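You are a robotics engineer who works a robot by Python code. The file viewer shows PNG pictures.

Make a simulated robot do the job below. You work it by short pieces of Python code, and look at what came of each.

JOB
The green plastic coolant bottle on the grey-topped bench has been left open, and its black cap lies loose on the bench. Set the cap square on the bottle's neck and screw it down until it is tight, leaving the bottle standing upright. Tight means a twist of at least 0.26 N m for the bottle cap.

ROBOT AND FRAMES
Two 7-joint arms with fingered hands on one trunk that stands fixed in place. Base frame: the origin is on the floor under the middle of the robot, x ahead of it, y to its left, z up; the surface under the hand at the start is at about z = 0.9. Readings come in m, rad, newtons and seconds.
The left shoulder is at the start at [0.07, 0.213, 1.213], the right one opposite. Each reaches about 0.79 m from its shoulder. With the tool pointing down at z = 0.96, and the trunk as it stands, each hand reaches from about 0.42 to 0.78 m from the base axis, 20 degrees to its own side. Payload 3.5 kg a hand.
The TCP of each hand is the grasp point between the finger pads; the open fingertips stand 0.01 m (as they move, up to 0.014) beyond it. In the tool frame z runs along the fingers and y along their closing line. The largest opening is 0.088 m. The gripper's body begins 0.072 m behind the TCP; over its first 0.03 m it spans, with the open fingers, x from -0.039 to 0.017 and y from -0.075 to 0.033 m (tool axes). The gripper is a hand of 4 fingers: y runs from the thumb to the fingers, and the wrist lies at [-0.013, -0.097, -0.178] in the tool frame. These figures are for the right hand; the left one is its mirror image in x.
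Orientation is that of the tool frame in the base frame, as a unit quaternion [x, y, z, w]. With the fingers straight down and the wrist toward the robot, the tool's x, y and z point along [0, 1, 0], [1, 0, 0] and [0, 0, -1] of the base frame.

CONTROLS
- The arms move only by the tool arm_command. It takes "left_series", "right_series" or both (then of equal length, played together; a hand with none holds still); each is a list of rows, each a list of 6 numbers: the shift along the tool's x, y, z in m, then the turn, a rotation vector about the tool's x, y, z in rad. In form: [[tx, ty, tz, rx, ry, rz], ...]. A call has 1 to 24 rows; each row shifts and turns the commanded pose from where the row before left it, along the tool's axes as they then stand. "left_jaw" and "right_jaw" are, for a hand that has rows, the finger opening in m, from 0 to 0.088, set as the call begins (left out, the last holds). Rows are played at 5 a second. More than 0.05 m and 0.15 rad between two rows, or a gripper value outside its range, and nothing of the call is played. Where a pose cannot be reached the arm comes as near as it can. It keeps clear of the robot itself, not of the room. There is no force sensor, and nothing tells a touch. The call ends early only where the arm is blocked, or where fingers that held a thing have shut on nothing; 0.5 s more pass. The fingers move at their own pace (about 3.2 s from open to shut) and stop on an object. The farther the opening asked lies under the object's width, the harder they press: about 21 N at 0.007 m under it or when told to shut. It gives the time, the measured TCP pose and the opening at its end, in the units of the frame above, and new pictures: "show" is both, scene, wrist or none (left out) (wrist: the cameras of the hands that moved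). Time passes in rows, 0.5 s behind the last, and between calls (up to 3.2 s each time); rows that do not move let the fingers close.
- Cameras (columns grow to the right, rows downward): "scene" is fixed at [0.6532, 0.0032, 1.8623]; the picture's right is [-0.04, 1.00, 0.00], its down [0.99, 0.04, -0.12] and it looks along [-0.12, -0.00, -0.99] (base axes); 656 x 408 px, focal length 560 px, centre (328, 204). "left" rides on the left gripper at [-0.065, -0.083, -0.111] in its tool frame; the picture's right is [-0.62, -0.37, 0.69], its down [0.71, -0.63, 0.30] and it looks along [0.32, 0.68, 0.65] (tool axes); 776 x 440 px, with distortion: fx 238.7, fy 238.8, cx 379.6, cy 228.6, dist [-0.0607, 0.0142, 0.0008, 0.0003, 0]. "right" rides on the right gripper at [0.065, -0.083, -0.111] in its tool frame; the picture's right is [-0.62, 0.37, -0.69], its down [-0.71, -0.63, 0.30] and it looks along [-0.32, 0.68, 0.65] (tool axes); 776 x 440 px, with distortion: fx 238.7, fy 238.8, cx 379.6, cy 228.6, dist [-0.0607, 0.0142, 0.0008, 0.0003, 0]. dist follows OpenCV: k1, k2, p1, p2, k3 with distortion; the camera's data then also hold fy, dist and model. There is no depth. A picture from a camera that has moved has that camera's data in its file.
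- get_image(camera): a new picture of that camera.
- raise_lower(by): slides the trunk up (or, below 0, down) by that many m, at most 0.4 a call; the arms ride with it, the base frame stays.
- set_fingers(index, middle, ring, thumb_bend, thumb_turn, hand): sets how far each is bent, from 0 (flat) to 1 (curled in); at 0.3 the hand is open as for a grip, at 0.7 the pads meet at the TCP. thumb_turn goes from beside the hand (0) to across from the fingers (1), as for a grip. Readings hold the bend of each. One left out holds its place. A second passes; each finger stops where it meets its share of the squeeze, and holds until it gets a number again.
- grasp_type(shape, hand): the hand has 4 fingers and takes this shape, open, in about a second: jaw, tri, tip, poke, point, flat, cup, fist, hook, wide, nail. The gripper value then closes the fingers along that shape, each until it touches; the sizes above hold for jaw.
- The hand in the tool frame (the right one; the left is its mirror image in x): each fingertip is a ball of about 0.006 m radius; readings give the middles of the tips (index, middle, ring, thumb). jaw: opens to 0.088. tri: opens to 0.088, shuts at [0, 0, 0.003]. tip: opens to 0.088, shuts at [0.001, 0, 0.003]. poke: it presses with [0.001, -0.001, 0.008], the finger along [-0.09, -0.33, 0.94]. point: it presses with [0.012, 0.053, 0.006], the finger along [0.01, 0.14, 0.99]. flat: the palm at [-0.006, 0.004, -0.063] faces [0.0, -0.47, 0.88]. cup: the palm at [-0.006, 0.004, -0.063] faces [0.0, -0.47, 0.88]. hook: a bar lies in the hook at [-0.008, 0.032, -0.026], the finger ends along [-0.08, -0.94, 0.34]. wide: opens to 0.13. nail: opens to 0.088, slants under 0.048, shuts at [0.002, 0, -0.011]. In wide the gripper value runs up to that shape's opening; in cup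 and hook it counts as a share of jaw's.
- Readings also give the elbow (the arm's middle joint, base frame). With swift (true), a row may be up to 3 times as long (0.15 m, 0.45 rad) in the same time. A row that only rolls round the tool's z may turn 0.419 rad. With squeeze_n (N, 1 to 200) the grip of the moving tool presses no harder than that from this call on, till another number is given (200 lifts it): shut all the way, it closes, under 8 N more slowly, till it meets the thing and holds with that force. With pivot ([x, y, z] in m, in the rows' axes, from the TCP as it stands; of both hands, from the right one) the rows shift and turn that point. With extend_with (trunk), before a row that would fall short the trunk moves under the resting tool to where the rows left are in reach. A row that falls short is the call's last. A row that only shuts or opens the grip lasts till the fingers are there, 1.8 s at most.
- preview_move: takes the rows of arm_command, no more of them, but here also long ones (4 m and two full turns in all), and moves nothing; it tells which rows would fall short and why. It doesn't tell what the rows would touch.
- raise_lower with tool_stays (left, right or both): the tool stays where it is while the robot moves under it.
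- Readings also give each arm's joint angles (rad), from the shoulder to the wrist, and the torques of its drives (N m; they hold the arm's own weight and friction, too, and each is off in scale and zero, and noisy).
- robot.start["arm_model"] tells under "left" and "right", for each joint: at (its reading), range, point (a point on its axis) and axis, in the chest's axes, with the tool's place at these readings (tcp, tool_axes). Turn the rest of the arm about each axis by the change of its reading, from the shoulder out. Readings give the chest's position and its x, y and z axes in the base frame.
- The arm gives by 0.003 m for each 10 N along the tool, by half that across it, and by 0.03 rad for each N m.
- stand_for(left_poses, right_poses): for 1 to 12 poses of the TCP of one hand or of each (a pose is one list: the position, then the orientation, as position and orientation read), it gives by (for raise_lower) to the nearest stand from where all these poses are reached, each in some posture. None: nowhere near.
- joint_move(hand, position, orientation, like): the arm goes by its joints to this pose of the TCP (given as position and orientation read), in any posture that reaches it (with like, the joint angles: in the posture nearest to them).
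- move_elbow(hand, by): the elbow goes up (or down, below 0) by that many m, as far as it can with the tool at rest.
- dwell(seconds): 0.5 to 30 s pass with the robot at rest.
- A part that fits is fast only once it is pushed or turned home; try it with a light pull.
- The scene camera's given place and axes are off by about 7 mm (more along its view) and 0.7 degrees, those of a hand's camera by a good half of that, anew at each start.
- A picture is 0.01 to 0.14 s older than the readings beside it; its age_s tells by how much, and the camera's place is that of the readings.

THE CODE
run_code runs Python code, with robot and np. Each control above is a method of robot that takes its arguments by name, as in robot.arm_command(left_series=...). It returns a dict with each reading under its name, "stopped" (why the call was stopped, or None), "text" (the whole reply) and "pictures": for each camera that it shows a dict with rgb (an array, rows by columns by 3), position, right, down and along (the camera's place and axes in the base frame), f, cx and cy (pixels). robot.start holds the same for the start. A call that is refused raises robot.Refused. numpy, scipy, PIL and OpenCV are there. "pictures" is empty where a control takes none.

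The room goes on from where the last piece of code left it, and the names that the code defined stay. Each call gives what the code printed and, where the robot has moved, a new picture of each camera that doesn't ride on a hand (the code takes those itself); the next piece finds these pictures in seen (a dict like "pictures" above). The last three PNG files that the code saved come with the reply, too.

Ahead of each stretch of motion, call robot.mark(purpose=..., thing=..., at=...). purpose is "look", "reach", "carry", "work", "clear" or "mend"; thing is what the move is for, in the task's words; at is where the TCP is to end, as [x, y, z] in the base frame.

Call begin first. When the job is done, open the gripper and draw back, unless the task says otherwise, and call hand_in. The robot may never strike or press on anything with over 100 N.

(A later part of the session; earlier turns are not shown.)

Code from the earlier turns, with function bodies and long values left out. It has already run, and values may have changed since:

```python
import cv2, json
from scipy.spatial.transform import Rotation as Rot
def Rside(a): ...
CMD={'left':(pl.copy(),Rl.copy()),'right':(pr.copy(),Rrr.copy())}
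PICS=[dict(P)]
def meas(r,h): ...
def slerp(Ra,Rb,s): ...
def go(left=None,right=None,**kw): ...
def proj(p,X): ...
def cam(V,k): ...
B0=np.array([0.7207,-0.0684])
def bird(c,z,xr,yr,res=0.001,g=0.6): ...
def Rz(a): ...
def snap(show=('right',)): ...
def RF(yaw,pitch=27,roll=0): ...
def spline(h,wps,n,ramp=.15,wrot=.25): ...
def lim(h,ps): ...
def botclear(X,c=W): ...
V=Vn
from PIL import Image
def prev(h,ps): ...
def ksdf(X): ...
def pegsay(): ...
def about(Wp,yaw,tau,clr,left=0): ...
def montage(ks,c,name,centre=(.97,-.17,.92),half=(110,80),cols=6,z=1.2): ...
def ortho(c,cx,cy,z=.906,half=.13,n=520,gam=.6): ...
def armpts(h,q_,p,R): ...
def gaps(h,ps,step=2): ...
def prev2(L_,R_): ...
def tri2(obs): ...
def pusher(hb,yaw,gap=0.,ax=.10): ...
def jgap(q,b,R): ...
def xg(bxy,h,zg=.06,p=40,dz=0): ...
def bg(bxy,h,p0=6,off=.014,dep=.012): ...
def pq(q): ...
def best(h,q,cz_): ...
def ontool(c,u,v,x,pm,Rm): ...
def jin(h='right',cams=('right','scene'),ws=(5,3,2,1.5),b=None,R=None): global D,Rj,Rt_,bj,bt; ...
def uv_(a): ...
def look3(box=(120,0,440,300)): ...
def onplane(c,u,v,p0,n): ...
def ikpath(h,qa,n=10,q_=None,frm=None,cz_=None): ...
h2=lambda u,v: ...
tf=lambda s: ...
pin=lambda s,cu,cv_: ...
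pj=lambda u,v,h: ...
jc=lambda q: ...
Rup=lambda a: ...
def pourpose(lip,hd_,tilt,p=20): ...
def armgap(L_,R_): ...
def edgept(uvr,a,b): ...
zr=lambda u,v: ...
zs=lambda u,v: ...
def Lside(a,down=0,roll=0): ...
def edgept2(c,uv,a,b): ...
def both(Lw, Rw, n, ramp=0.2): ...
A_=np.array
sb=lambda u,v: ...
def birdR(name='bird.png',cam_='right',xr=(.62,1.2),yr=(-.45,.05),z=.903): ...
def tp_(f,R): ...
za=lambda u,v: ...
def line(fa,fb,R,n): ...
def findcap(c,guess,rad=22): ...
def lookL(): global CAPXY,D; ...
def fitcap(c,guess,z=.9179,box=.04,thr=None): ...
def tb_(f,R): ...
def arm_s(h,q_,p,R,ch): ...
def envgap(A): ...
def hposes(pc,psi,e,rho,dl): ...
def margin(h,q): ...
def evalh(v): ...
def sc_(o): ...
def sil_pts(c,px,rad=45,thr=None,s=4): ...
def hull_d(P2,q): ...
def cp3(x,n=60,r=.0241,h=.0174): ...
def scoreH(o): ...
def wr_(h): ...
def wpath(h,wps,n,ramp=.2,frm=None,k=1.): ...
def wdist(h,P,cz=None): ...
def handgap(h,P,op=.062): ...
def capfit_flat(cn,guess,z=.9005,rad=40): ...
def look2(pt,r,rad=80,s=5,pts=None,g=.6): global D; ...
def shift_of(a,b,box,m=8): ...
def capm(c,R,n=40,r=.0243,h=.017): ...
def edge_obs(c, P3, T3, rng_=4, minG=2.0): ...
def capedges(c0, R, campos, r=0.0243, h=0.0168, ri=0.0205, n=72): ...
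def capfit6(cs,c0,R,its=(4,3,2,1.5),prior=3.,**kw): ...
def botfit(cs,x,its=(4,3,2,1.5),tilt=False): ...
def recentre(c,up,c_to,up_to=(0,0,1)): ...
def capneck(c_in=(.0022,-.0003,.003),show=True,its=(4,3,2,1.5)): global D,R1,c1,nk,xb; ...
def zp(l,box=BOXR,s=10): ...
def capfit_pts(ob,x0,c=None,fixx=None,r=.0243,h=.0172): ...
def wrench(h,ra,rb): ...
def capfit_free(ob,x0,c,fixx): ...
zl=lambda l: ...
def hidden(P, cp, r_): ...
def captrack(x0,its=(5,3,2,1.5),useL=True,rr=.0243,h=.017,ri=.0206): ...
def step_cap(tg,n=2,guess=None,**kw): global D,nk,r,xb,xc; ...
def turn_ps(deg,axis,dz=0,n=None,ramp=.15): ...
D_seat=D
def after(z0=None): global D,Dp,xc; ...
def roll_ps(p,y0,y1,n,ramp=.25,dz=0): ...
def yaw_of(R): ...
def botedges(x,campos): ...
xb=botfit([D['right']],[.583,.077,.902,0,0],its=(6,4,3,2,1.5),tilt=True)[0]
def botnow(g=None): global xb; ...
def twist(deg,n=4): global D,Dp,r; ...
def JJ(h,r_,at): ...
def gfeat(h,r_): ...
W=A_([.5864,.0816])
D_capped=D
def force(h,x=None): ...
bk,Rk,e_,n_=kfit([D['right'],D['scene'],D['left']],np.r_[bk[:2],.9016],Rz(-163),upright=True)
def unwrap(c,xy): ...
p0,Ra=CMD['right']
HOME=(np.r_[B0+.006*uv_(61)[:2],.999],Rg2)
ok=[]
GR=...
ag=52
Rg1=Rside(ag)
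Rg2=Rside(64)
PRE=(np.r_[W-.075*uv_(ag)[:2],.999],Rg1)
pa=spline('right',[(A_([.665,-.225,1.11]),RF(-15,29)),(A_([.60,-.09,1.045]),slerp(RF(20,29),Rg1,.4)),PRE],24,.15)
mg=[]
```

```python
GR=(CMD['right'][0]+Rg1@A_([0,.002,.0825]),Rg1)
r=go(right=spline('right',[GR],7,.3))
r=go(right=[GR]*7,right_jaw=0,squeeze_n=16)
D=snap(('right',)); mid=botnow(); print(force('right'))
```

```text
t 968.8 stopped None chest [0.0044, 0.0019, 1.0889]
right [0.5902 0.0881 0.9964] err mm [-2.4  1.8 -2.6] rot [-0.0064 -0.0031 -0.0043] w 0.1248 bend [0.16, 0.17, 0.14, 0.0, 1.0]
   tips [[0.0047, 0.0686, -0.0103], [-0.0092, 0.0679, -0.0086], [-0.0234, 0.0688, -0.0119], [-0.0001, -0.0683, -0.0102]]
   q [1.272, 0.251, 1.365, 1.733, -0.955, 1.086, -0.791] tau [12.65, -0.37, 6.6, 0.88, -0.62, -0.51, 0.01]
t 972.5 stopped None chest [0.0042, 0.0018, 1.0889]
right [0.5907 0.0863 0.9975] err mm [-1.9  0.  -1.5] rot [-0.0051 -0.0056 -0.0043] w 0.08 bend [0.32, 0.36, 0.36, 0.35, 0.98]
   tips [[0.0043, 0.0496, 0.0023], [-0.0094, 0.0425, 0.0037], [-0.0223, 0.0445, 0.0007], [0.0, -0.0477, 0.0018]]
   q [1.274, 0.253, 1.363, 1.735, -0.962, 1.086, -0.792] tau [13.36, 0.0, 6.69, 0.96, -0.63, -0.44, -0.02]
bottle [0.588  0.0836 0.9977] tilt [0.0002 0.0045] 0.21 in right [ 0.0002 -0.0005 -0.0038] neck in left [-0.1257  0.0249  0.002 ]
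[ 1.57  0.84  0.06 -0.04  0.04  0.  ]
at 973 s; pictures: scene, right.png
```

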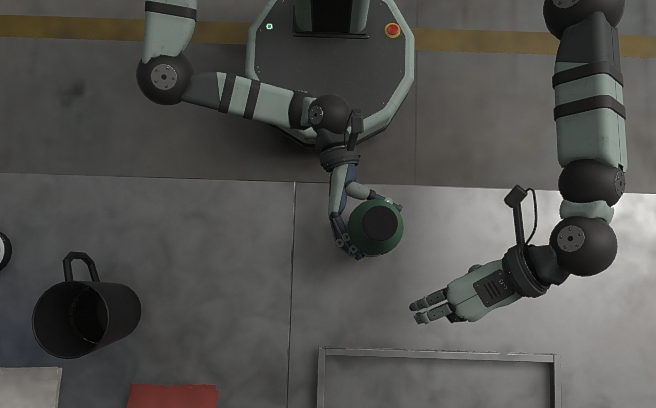

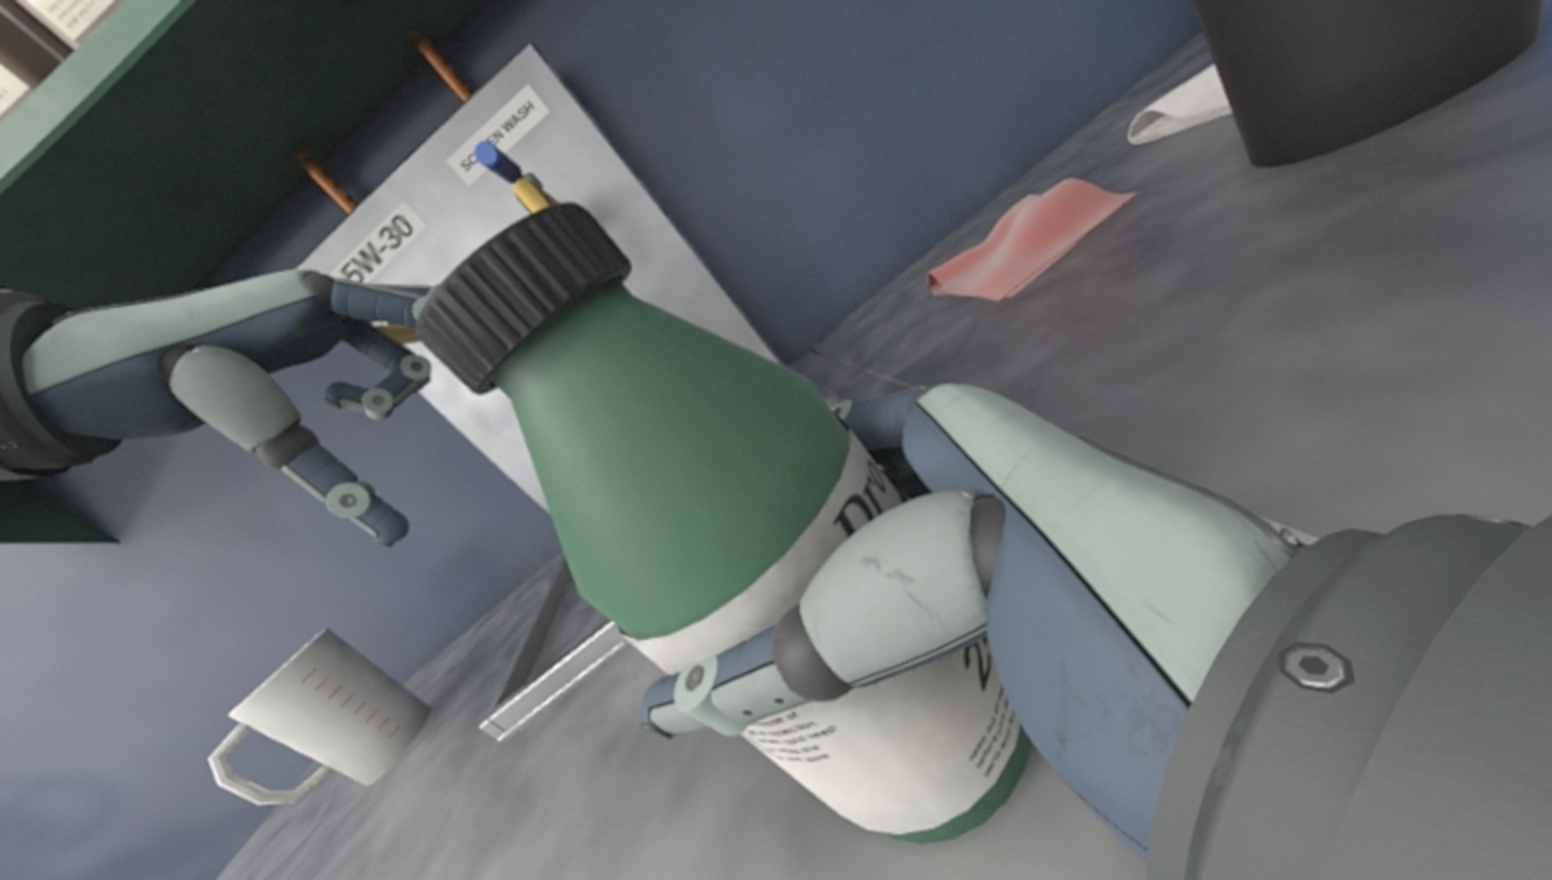

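```python
HOME=(np.r_[B0+.004*uv_(64)[:2]+[.001,0],.999],Rg2)
robot.mark(purpose='carry',thing='green coolant bottle, back to its place',at=[float(x) for x in HOME[0].round(4)])
r=go(right=spline('right',[(GR[0]+[.002,-.002,.015],Rg1)],5,.3))
D=snap(('right',)); mid=botnow(xb+[.002,-.002,.009,0,0]); print(force('right'),xb)
```

```text
t 974.6 stopped None chest [0.0054, 0.0012, 1.0889]
right [0.5931 0.0839 1.0127] err mm [-1.5 -0.4 -1.3] rot [-0.0038 -0.0019 -0.0043] w 0.0866 bend [0.28, 0.36, 0.36, 0.34, 0.98]
   tips [[0.0046, 0.0517, 0.0004], [-0.0086, 0.0426, 0.0039], [-0.0231, 0.0433, 0.0004], [-0.001, -0.0482, 0.0025]]
   q [1.292, 0.276, 1.407, 1.765, -0.895, 1.105, -0.77] tau [16.21, 0.17, 8.53, 1.86, -1.51, -1.14, 0.08]
bottle [0.5858 0.0807 1.0088] tilt [-0.0346 -0.0378] 0.22 in right [-0.0038 -0.0038 -0.007 ] neck in left [-0.1315  0.0243 -0.0096]
[-2.12 -1.86  5.13 -0.09 -0.04  0.05] [ 0.5894  0.0774  0.912  -0.0346 -0.0378]
at 975 s; pictures: scene, right.png
```

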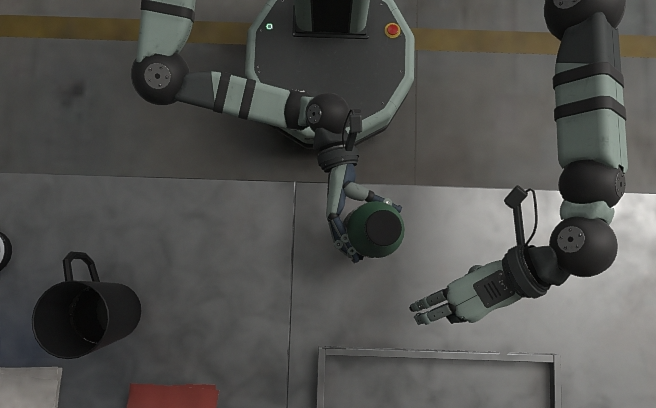

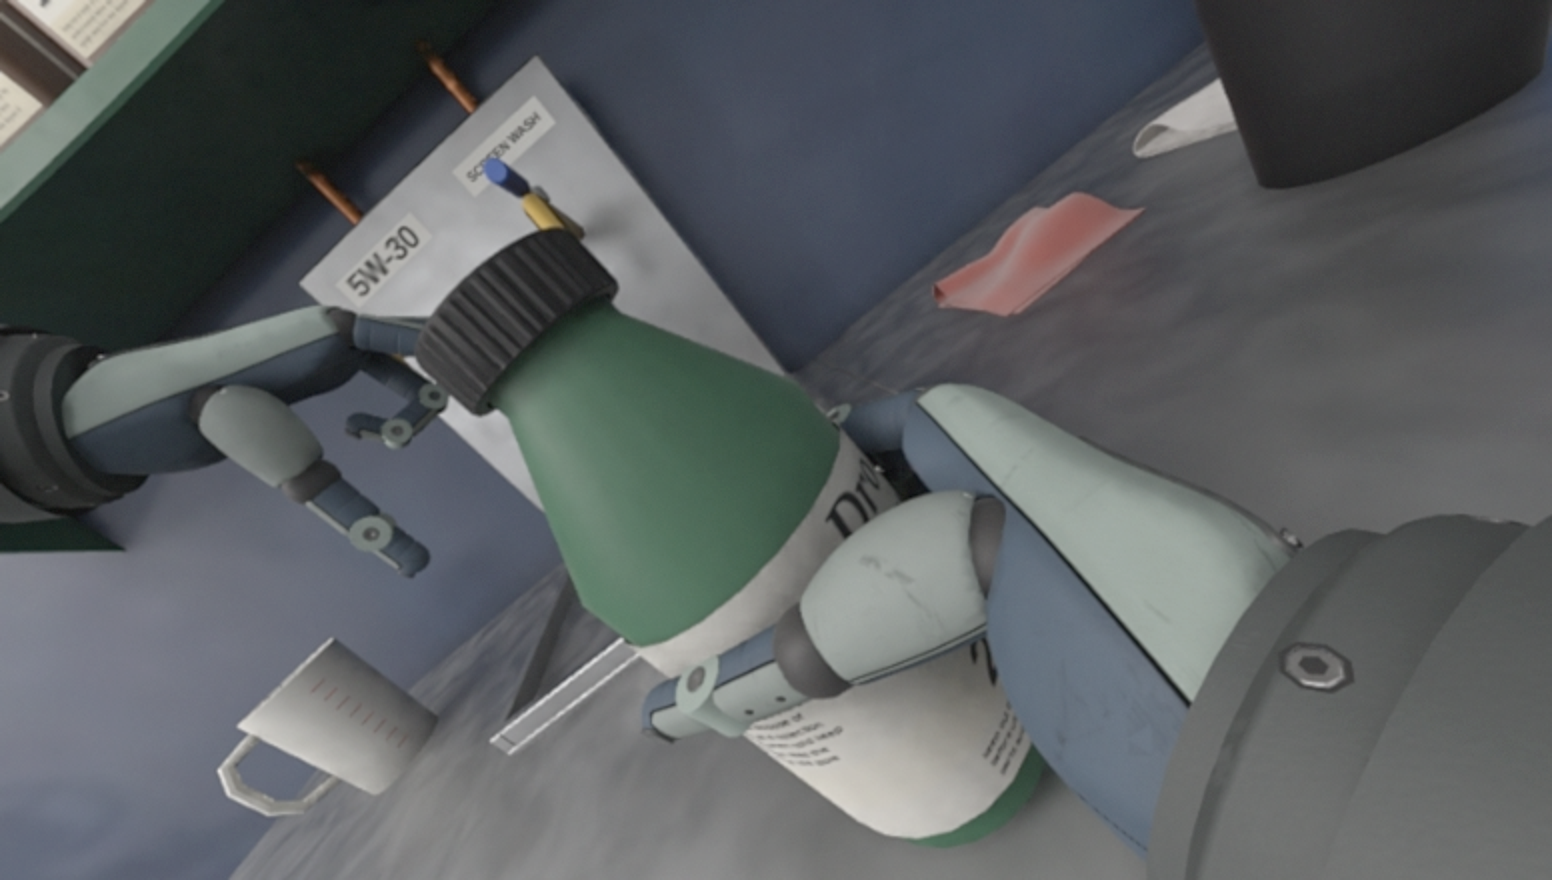

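```python
pm,Rm=meas(r,'right'); p0,Ra=CMD['right']; Q_=Rz(13)@Rot.from_rotvec([-xb[3],-xb[4],0]).as_matrix(); bt=np.r_[B0,.9085]
tg=(bt+Q_@(pm-xb[:3])+(p0-pm),Q_@Ra)
ps=spline('right',[tg],14,.28); assert prev('right',ps).startswith('every')
r=go(right=ps)
D=snap(('right',)); mid=botnow(np.r_[bt,0,0]); print(force('right'),xb)
```

```text
t 978.3 stopped None chest [0.0061, -0.0008, 1.0895]
right [ 0.7284 -0.0643  1.0094] err mm [-0.4 -0.9 -1.1] rot [-0.004   0.0009 -0.0062] w 0.0794 bend [0.29, 0.37, 0.37, 0.36, 0.98]
   tips [[0.0047, 0.0508, 0.0018], [-0.0083, 0.0419, 0.0043], [-0.0231, 0.0433, 0.0004], [-0.001, -0.0482, 0.0025]]
   q [1.262, 0.599, 1.772, 1.344, -0.072, 0.23, -0.216] tau [19.04, 0.86, 9.51, 1.65, -2.58, -0.47, 0.15]
bottle [ 0.7212 -0.0698  1.0045] tilt [-0.0082  0.0049] 0.29 in right [-0.0051 -0.0039 -0.0081] neck in left [-0.0934  0.2181  0.0508]
[ 1.99  1.09  5.02 -0.04  0.06  0.1 ] [ 0.7207 -0.0706  0.9075 -0.0082  0.0049]
at 978 s; pictures: scene, right.png
```

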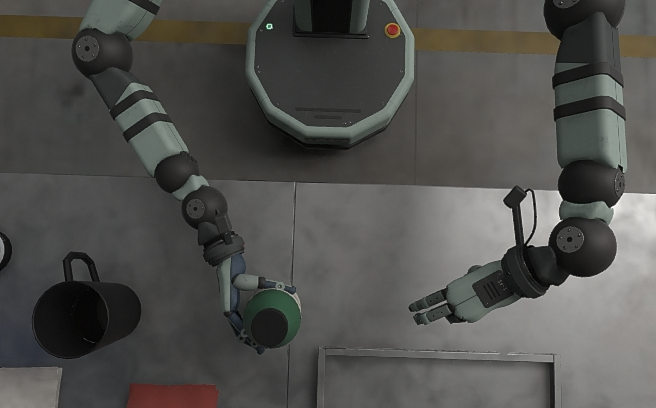

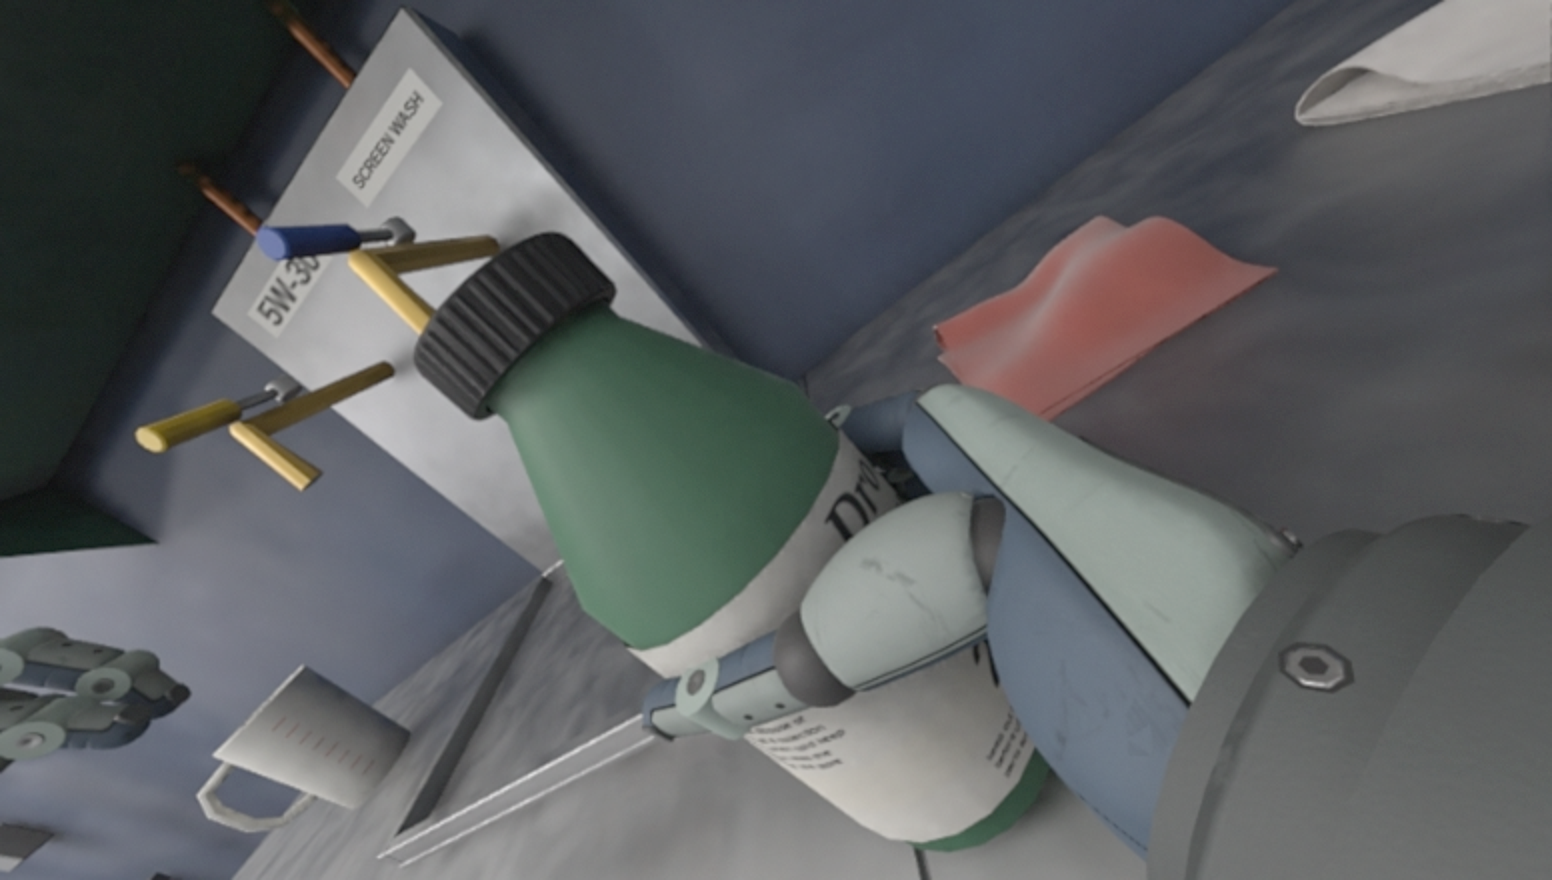

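```python
p0,Ra=CMD['right']
r=go(right=spline('right',[(p0+[0,.001,-.0095],Ra)],4,.3))
D=snap(()); mid=botnow(np.r_[B0,.9015,0,0]); print(force('right'),xb)
```

```text
t 979.3 stopped None chest [0.0056, -0.0008, 1.0896]
right [ 0.7275 -0.0628  1.0028] err mm [-1.3 -0.4  1.8] rot [-0.0061 -0.0037 -0.0074] w 0.0794 bend [0.29, 0.37, 0.37, 0.36, 0.98]
   tips [[0.0047, 0.0508, 0.0018], [-0.0083, 0.0419, 0.0043], [-0.0231, 0.0433, 0.0004], [-0.001, -0.0482, 0.0025]]
   q [1.25, 0.593, 1.761, 1.339, -0.094, 0.227, -0.225] tau [16.72, 0.56, 7.72, 1.62, -2.06, -0.25, 0.04]
bottle [ 0.7192 -0.07    0.998 ] tilt [-0.0059  0.0015] 0.37 in right [-0.005  -0.0042 -0.01  ] neck in left [-0.0953  0.2156  0.0572]
[ 1.91  1.73  1.8   0.04 -0.1  -0.05] [ 0.719  -0.0705  0.901  -0.0059  0.0015]
at 979 s; pictures: scene
```

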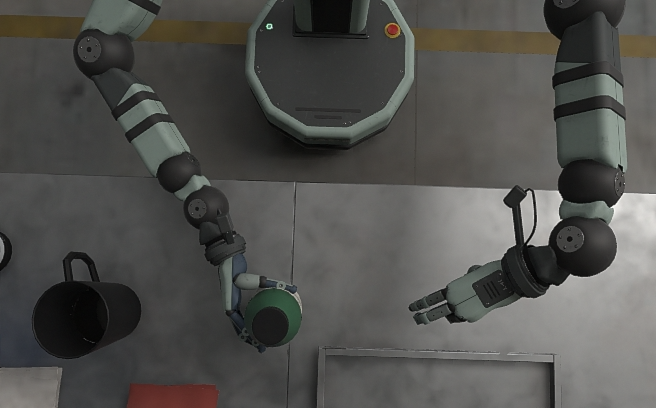

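```python
W=A_([.7195,-.070]); p0,Ra=CMD['right']
Rp=[CMD['right']]*3+spline('right',[(p0-.065*Ra[:,2],Ra),(A_([.655,-.16,1.02]),Rside(55)),(A_([.55,-.19,1.07]),Rside(40))],13,.25)
Lp=[CMD['left']]*3+spline('left',[(A_([.55,.24,1.12]),RF(-40,18))],13,.25)
t=prev2(Lp,Rp); g=gaps('right',Rp[7:],1); print(lim('right',Rp),lim('left',Lp),t[:200],g)
mg=[]
for p_,R_ in Rp:
    tt=p_+np.array([[.005,.068,-.01],[-.023,.068,-.01],[0,-.068,-.01]])@R_.T; mg.append((ksdf((tt-bk)@Rk).min(),botclear(tt,W)))
print(np.min(mg,0)); assert t.startswith('every') and float(g[0].split()[3])>.03 and np.min(mg)>.018
robot.mark(purpose='clear',thing='green coolant bottle',at=[.55,-.19,1.07])
SHOW=['left','right']; r=go(left=Lp,right=Rp,right_jaw=.125,squeeze_n=200)
D=snap(('right','left')); botnow(np.r_[W,.9015,0,0])
Image.fromarray(np.vstack([cv2.resize(PICS[0]['scene']['rgb'],None,fx=1.6,fy=1.6),cv2.resize(D['scene']['rgb'],None,fx=1.6,fy=1.6)])).save('z.png')
```

```text
(np.float64(0.027), np.float64(0.093)) (np.float64(0.015), np.float64(0.032)) every row is in reach
left fingertips at the last pose, as now bent (base frame): [[0.581, 0.207, 1.129], [0.59, 0.218, 1.129], [0.549, 0.27, 1.161], [0.517, 0.269, 1.101]]
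right fingertips at the las ('bottle 0.055 black 0.081 table 0.055 ikerr -0.000', array([ 1.16,  1.2 ,  1.78,  2.36, -0.42,  1.04, -0.46]))
[0.0852 0.0195]
t 984.9 stopped None chest [0.0021, 0.0006, 1.0894]
left [0.5512 0.2406 1.1185] err mm [ 1.2  0.6 -1.5] rot [-0.0009  0.0062 -0.0022] w 0.0786 bend [0.34, 0.34, 0.95, 0.33, 0.98]
   tips [[-0.0071, 0.0455, 0.0024], [0.0071, 0.0456, 0.0032], [0.0209, -0.0055, -0.0467], [-0.0003, -0.0471, 0.0021]]
   q [2.855, 0.766, 0.314, 1.705, 0.145, -0.559, -1.005] tau [8.03, -6.4, 5.56, -4.78, -1.0, 0.32, 0.11]
right [ 0.5464 -0.1908  1.07  ] err mm [-3.6 -0.8  0. ] rot [-0.0054  0.0025 -0.001 ] w 0.1256 bend [0.15, 0.17, 0.15, 0.0, 1.0]
   tips [[0.0052, 0.0671, -0.0097], [-0.0098, 0.0684, -0.0091], [-0.0231, 0.0679, -0.0123], [0.0, -0.069, -0.0107]]
   q [1.134, 1.197, 1.805, 2.356, -0.429, 1.035, -0.48] tau [7.86, 3.14, 5.84, 1.02, -0.93, -0.35, -0.08]
bottle [ 0.7293 -0.0635  0.9974] tilt [ 0.0268 -0.0348] 0.25 in right [-0.0714  0.0197  0.2223] neck in left [-0.1218  0.3079  0.1246]
at 985 s; pictures: scene, right.png, left.png, z.png
```

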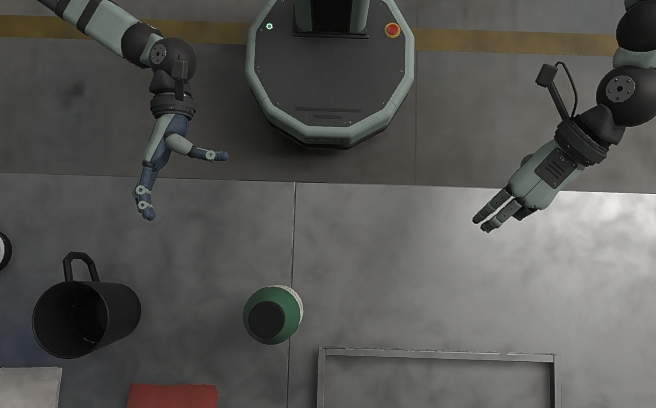

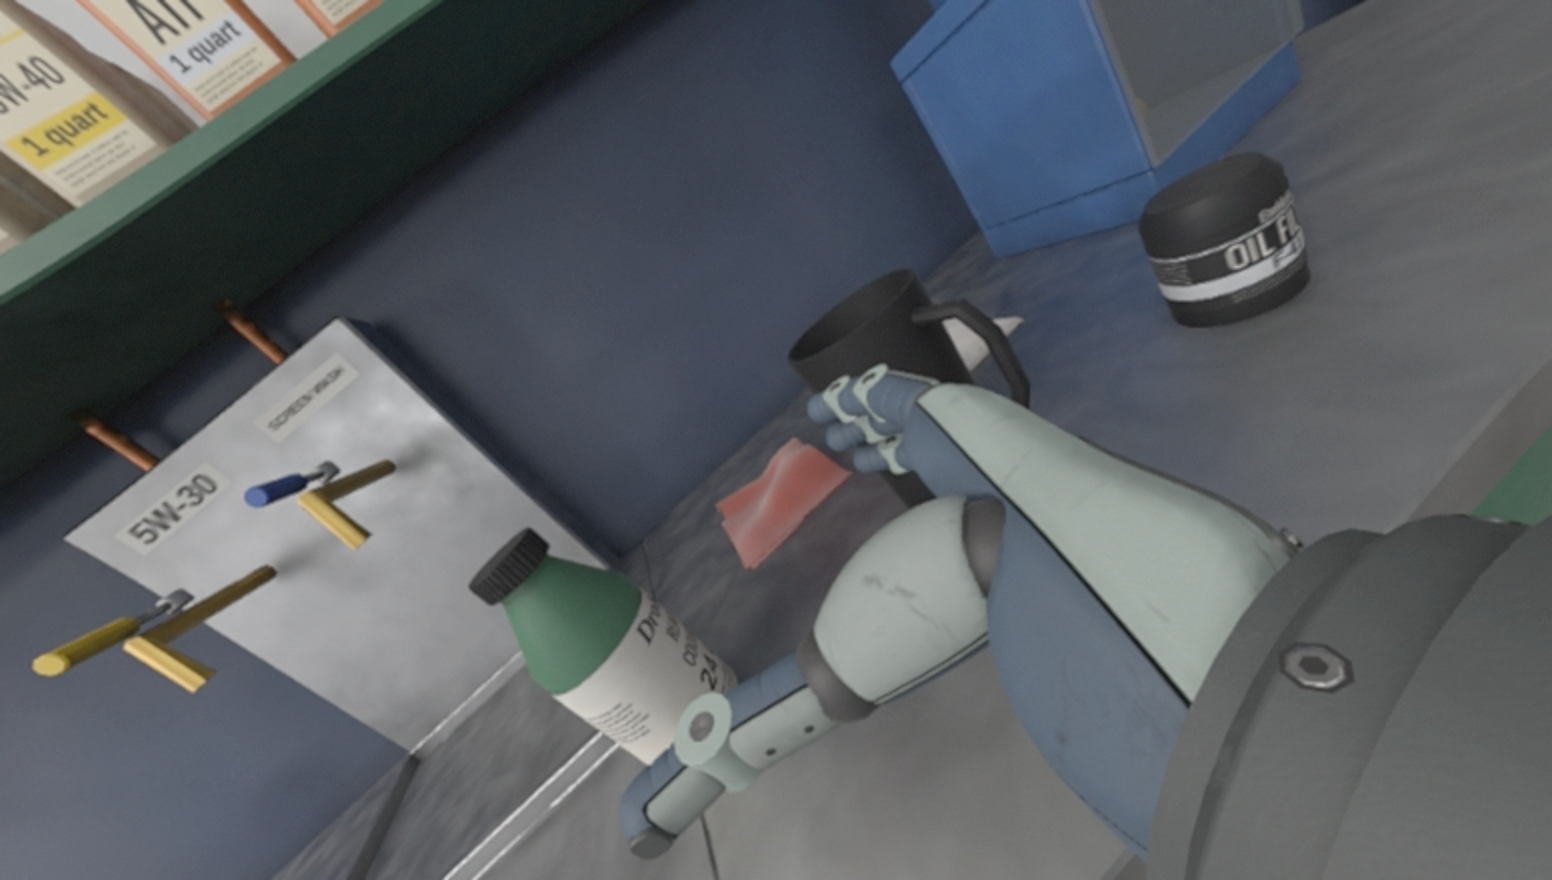

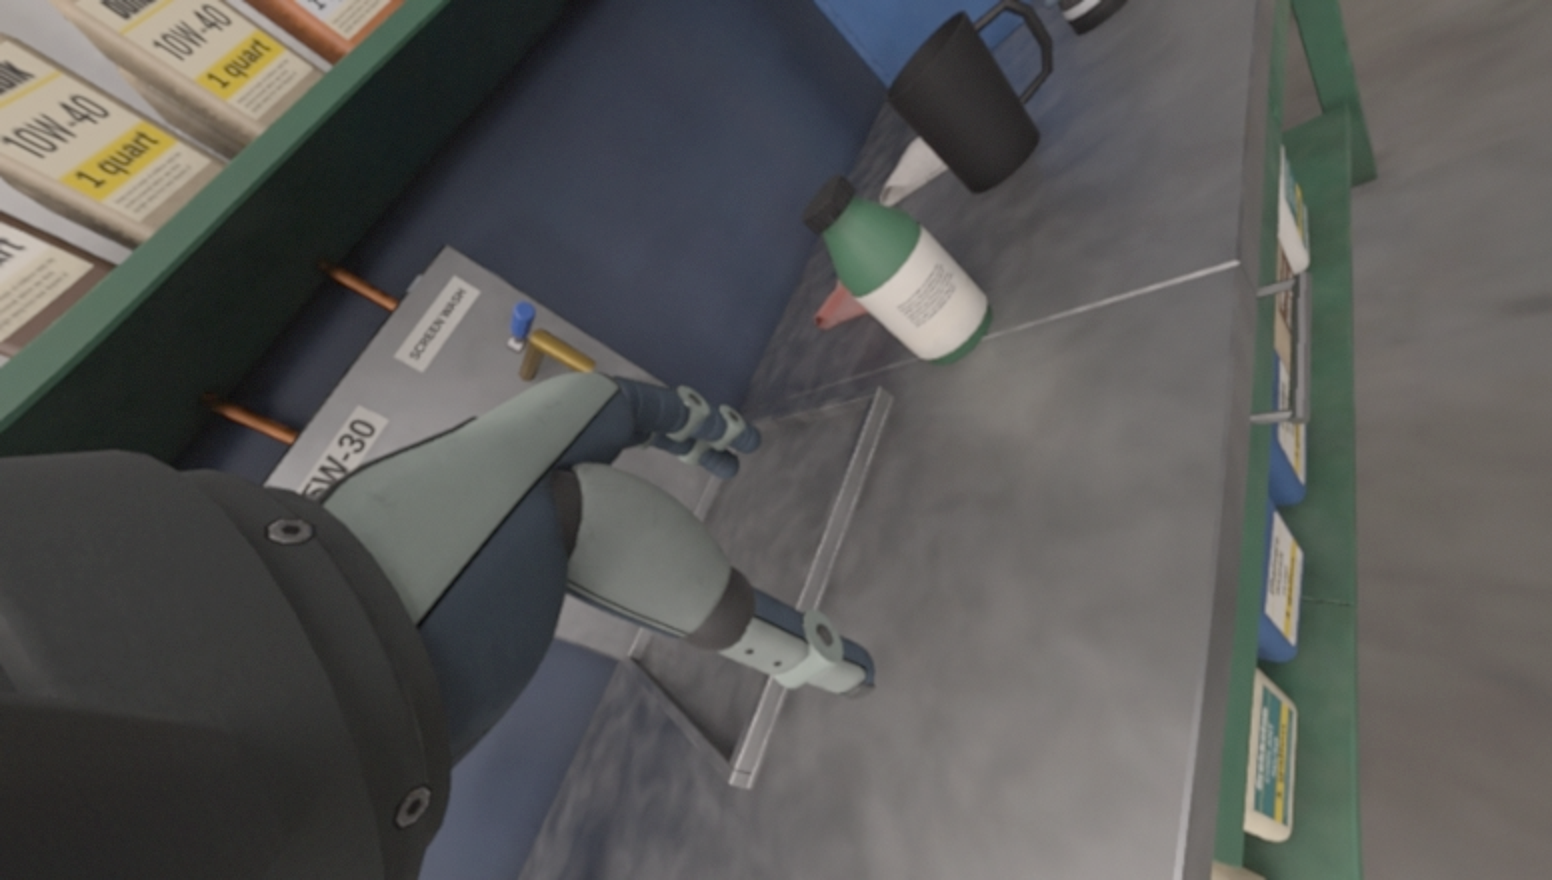

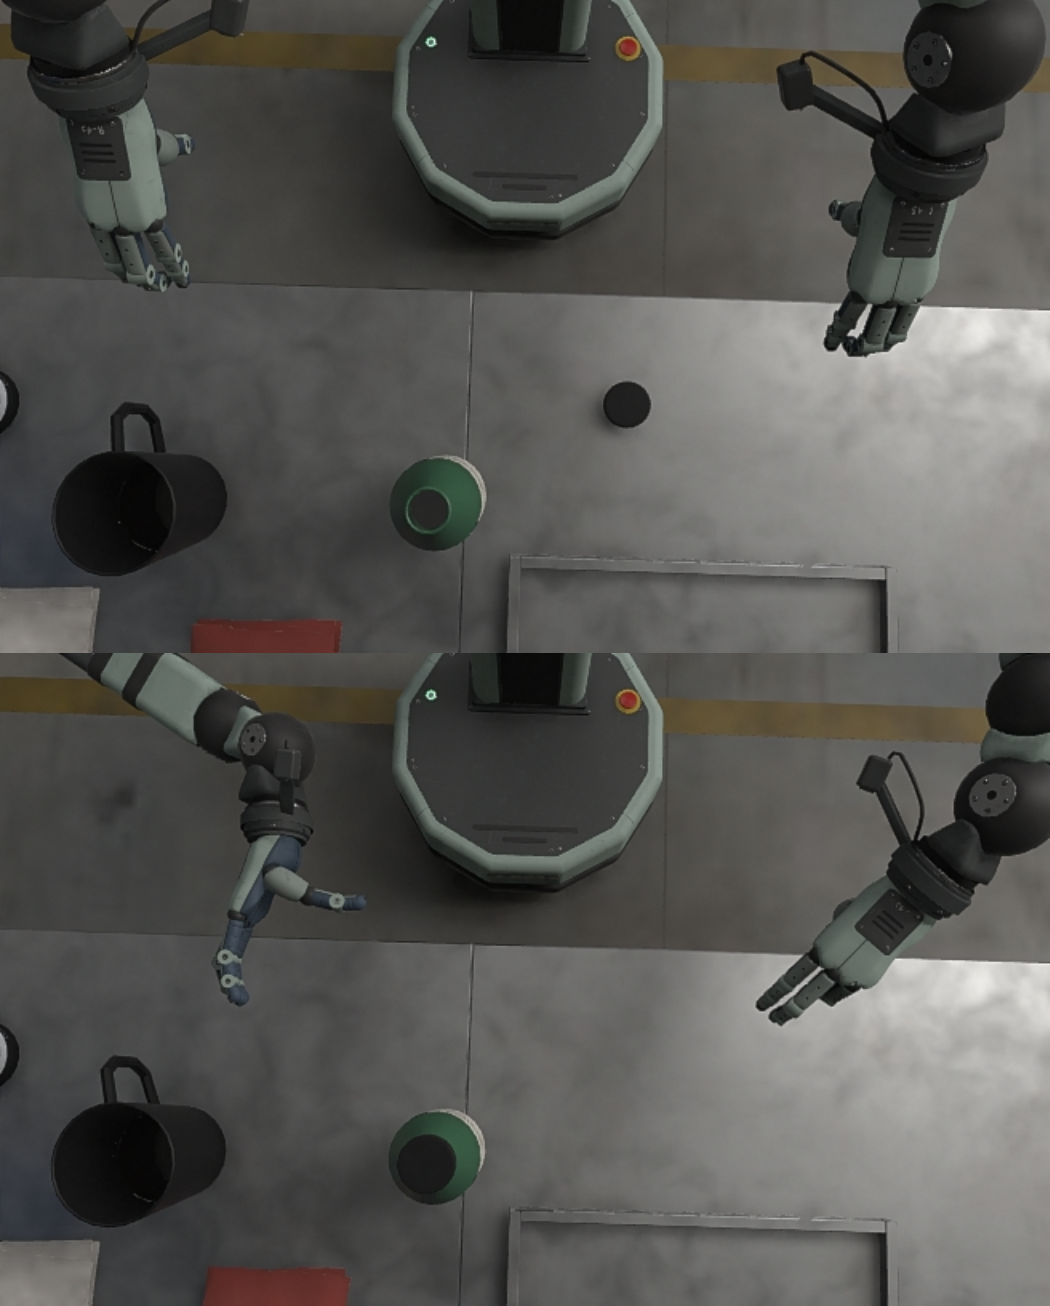

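```python
def capstrip(c,g):
    x=botfit([c],g,its=(6,4,3,2,1.5),tilt=True)[0]; R=Rot.from_rotvec([x[3],x[4],0]).as_matrix(); v=(c['position']-x[:3])@R; b=np.arctan2(v[1],v[0])
    A,Z=np.meshgrid(b+np.radians(np.arange(-70,70,.25)),np.arange(.202,.170,-.0001)); P=x[:3]+np.c_[.0243*np.cos(A).ravel(),.0243*np.sin(A).ravel(),Z.ravel()]@R.T
    uv=(proj(c,P)-.5).reshape(*A.shape,2).astype(np.float32); return (255*(cv2.remap(c['rgb'],uv[...,0],uv[...,1],cv2.INTER_CUBIC)/255.)**.55).astype(np.uint8)
Image.fromarray(np.hstack([capstrip(D_seat['right'],[.58,.0694,.9017,0,0]),capstrip(D_capped['right'],[.5864,.0816,.9014,0,0]),capstrip(cam(V,(len(PICS)-2,'right')),[.719,-.0705,.901,0,0])])).save('z2.png')
print(botfit([D['right'],D['left'],D['scene']],np.r_[W,.901,0,0],tilt=True))
for k in (0,len(PICS)-1):
    c=cam(V,(k,'right')); print(k,proj(c,A_([[.93,-.248,.905]])).round())
Image.fromarray(np.hstack([bird(cam(V,(k,'right')),.905,(.78,1.12),(-.42,-.08),.0006) for k in (0,len(PICS)-1)])).save('z.png')
```

```text
(array([ 0.7191, -0.0677,  0.9031,  0.007 ,  0.0056]), array([ 0.7201, -0.069 ,  1.0971]), np.float64(0.21))
0 [[353. 179.]]
299 [[391. 246.]]
at 985 s; pictures: z2.png, z.png
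```

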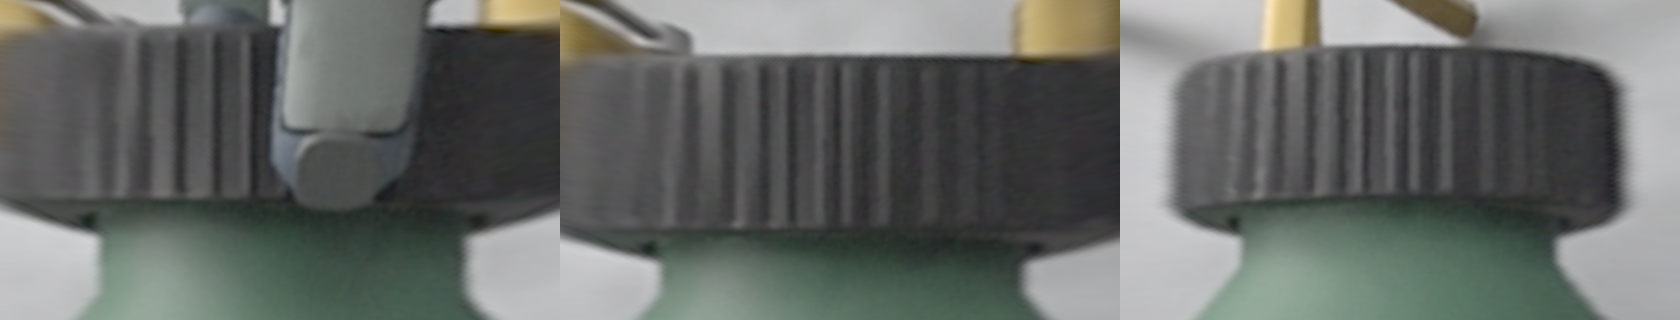

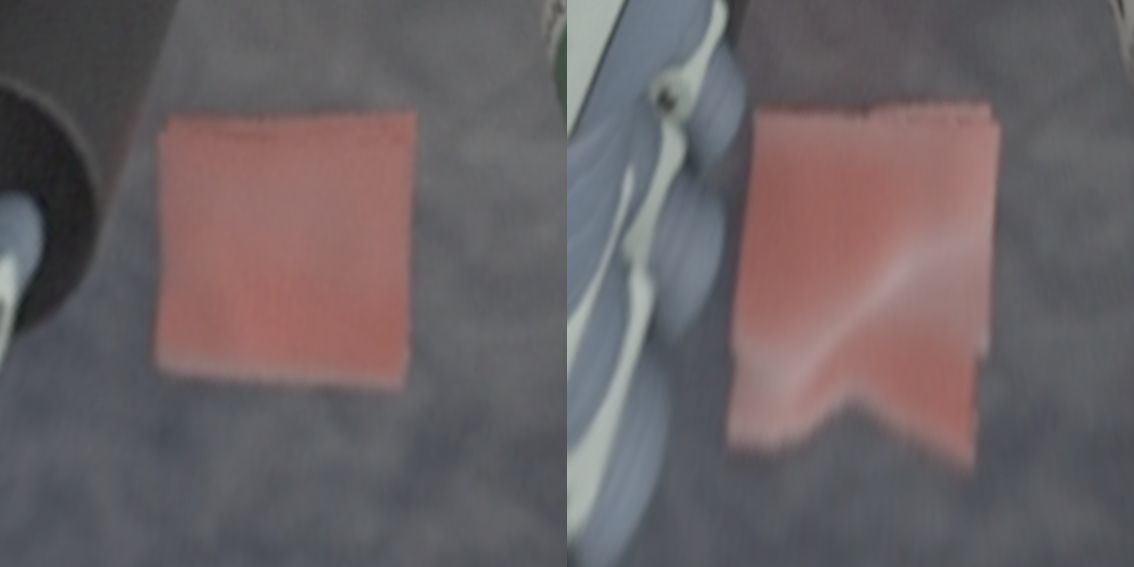

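Request:
hand_in()

```text
Handed in.
```

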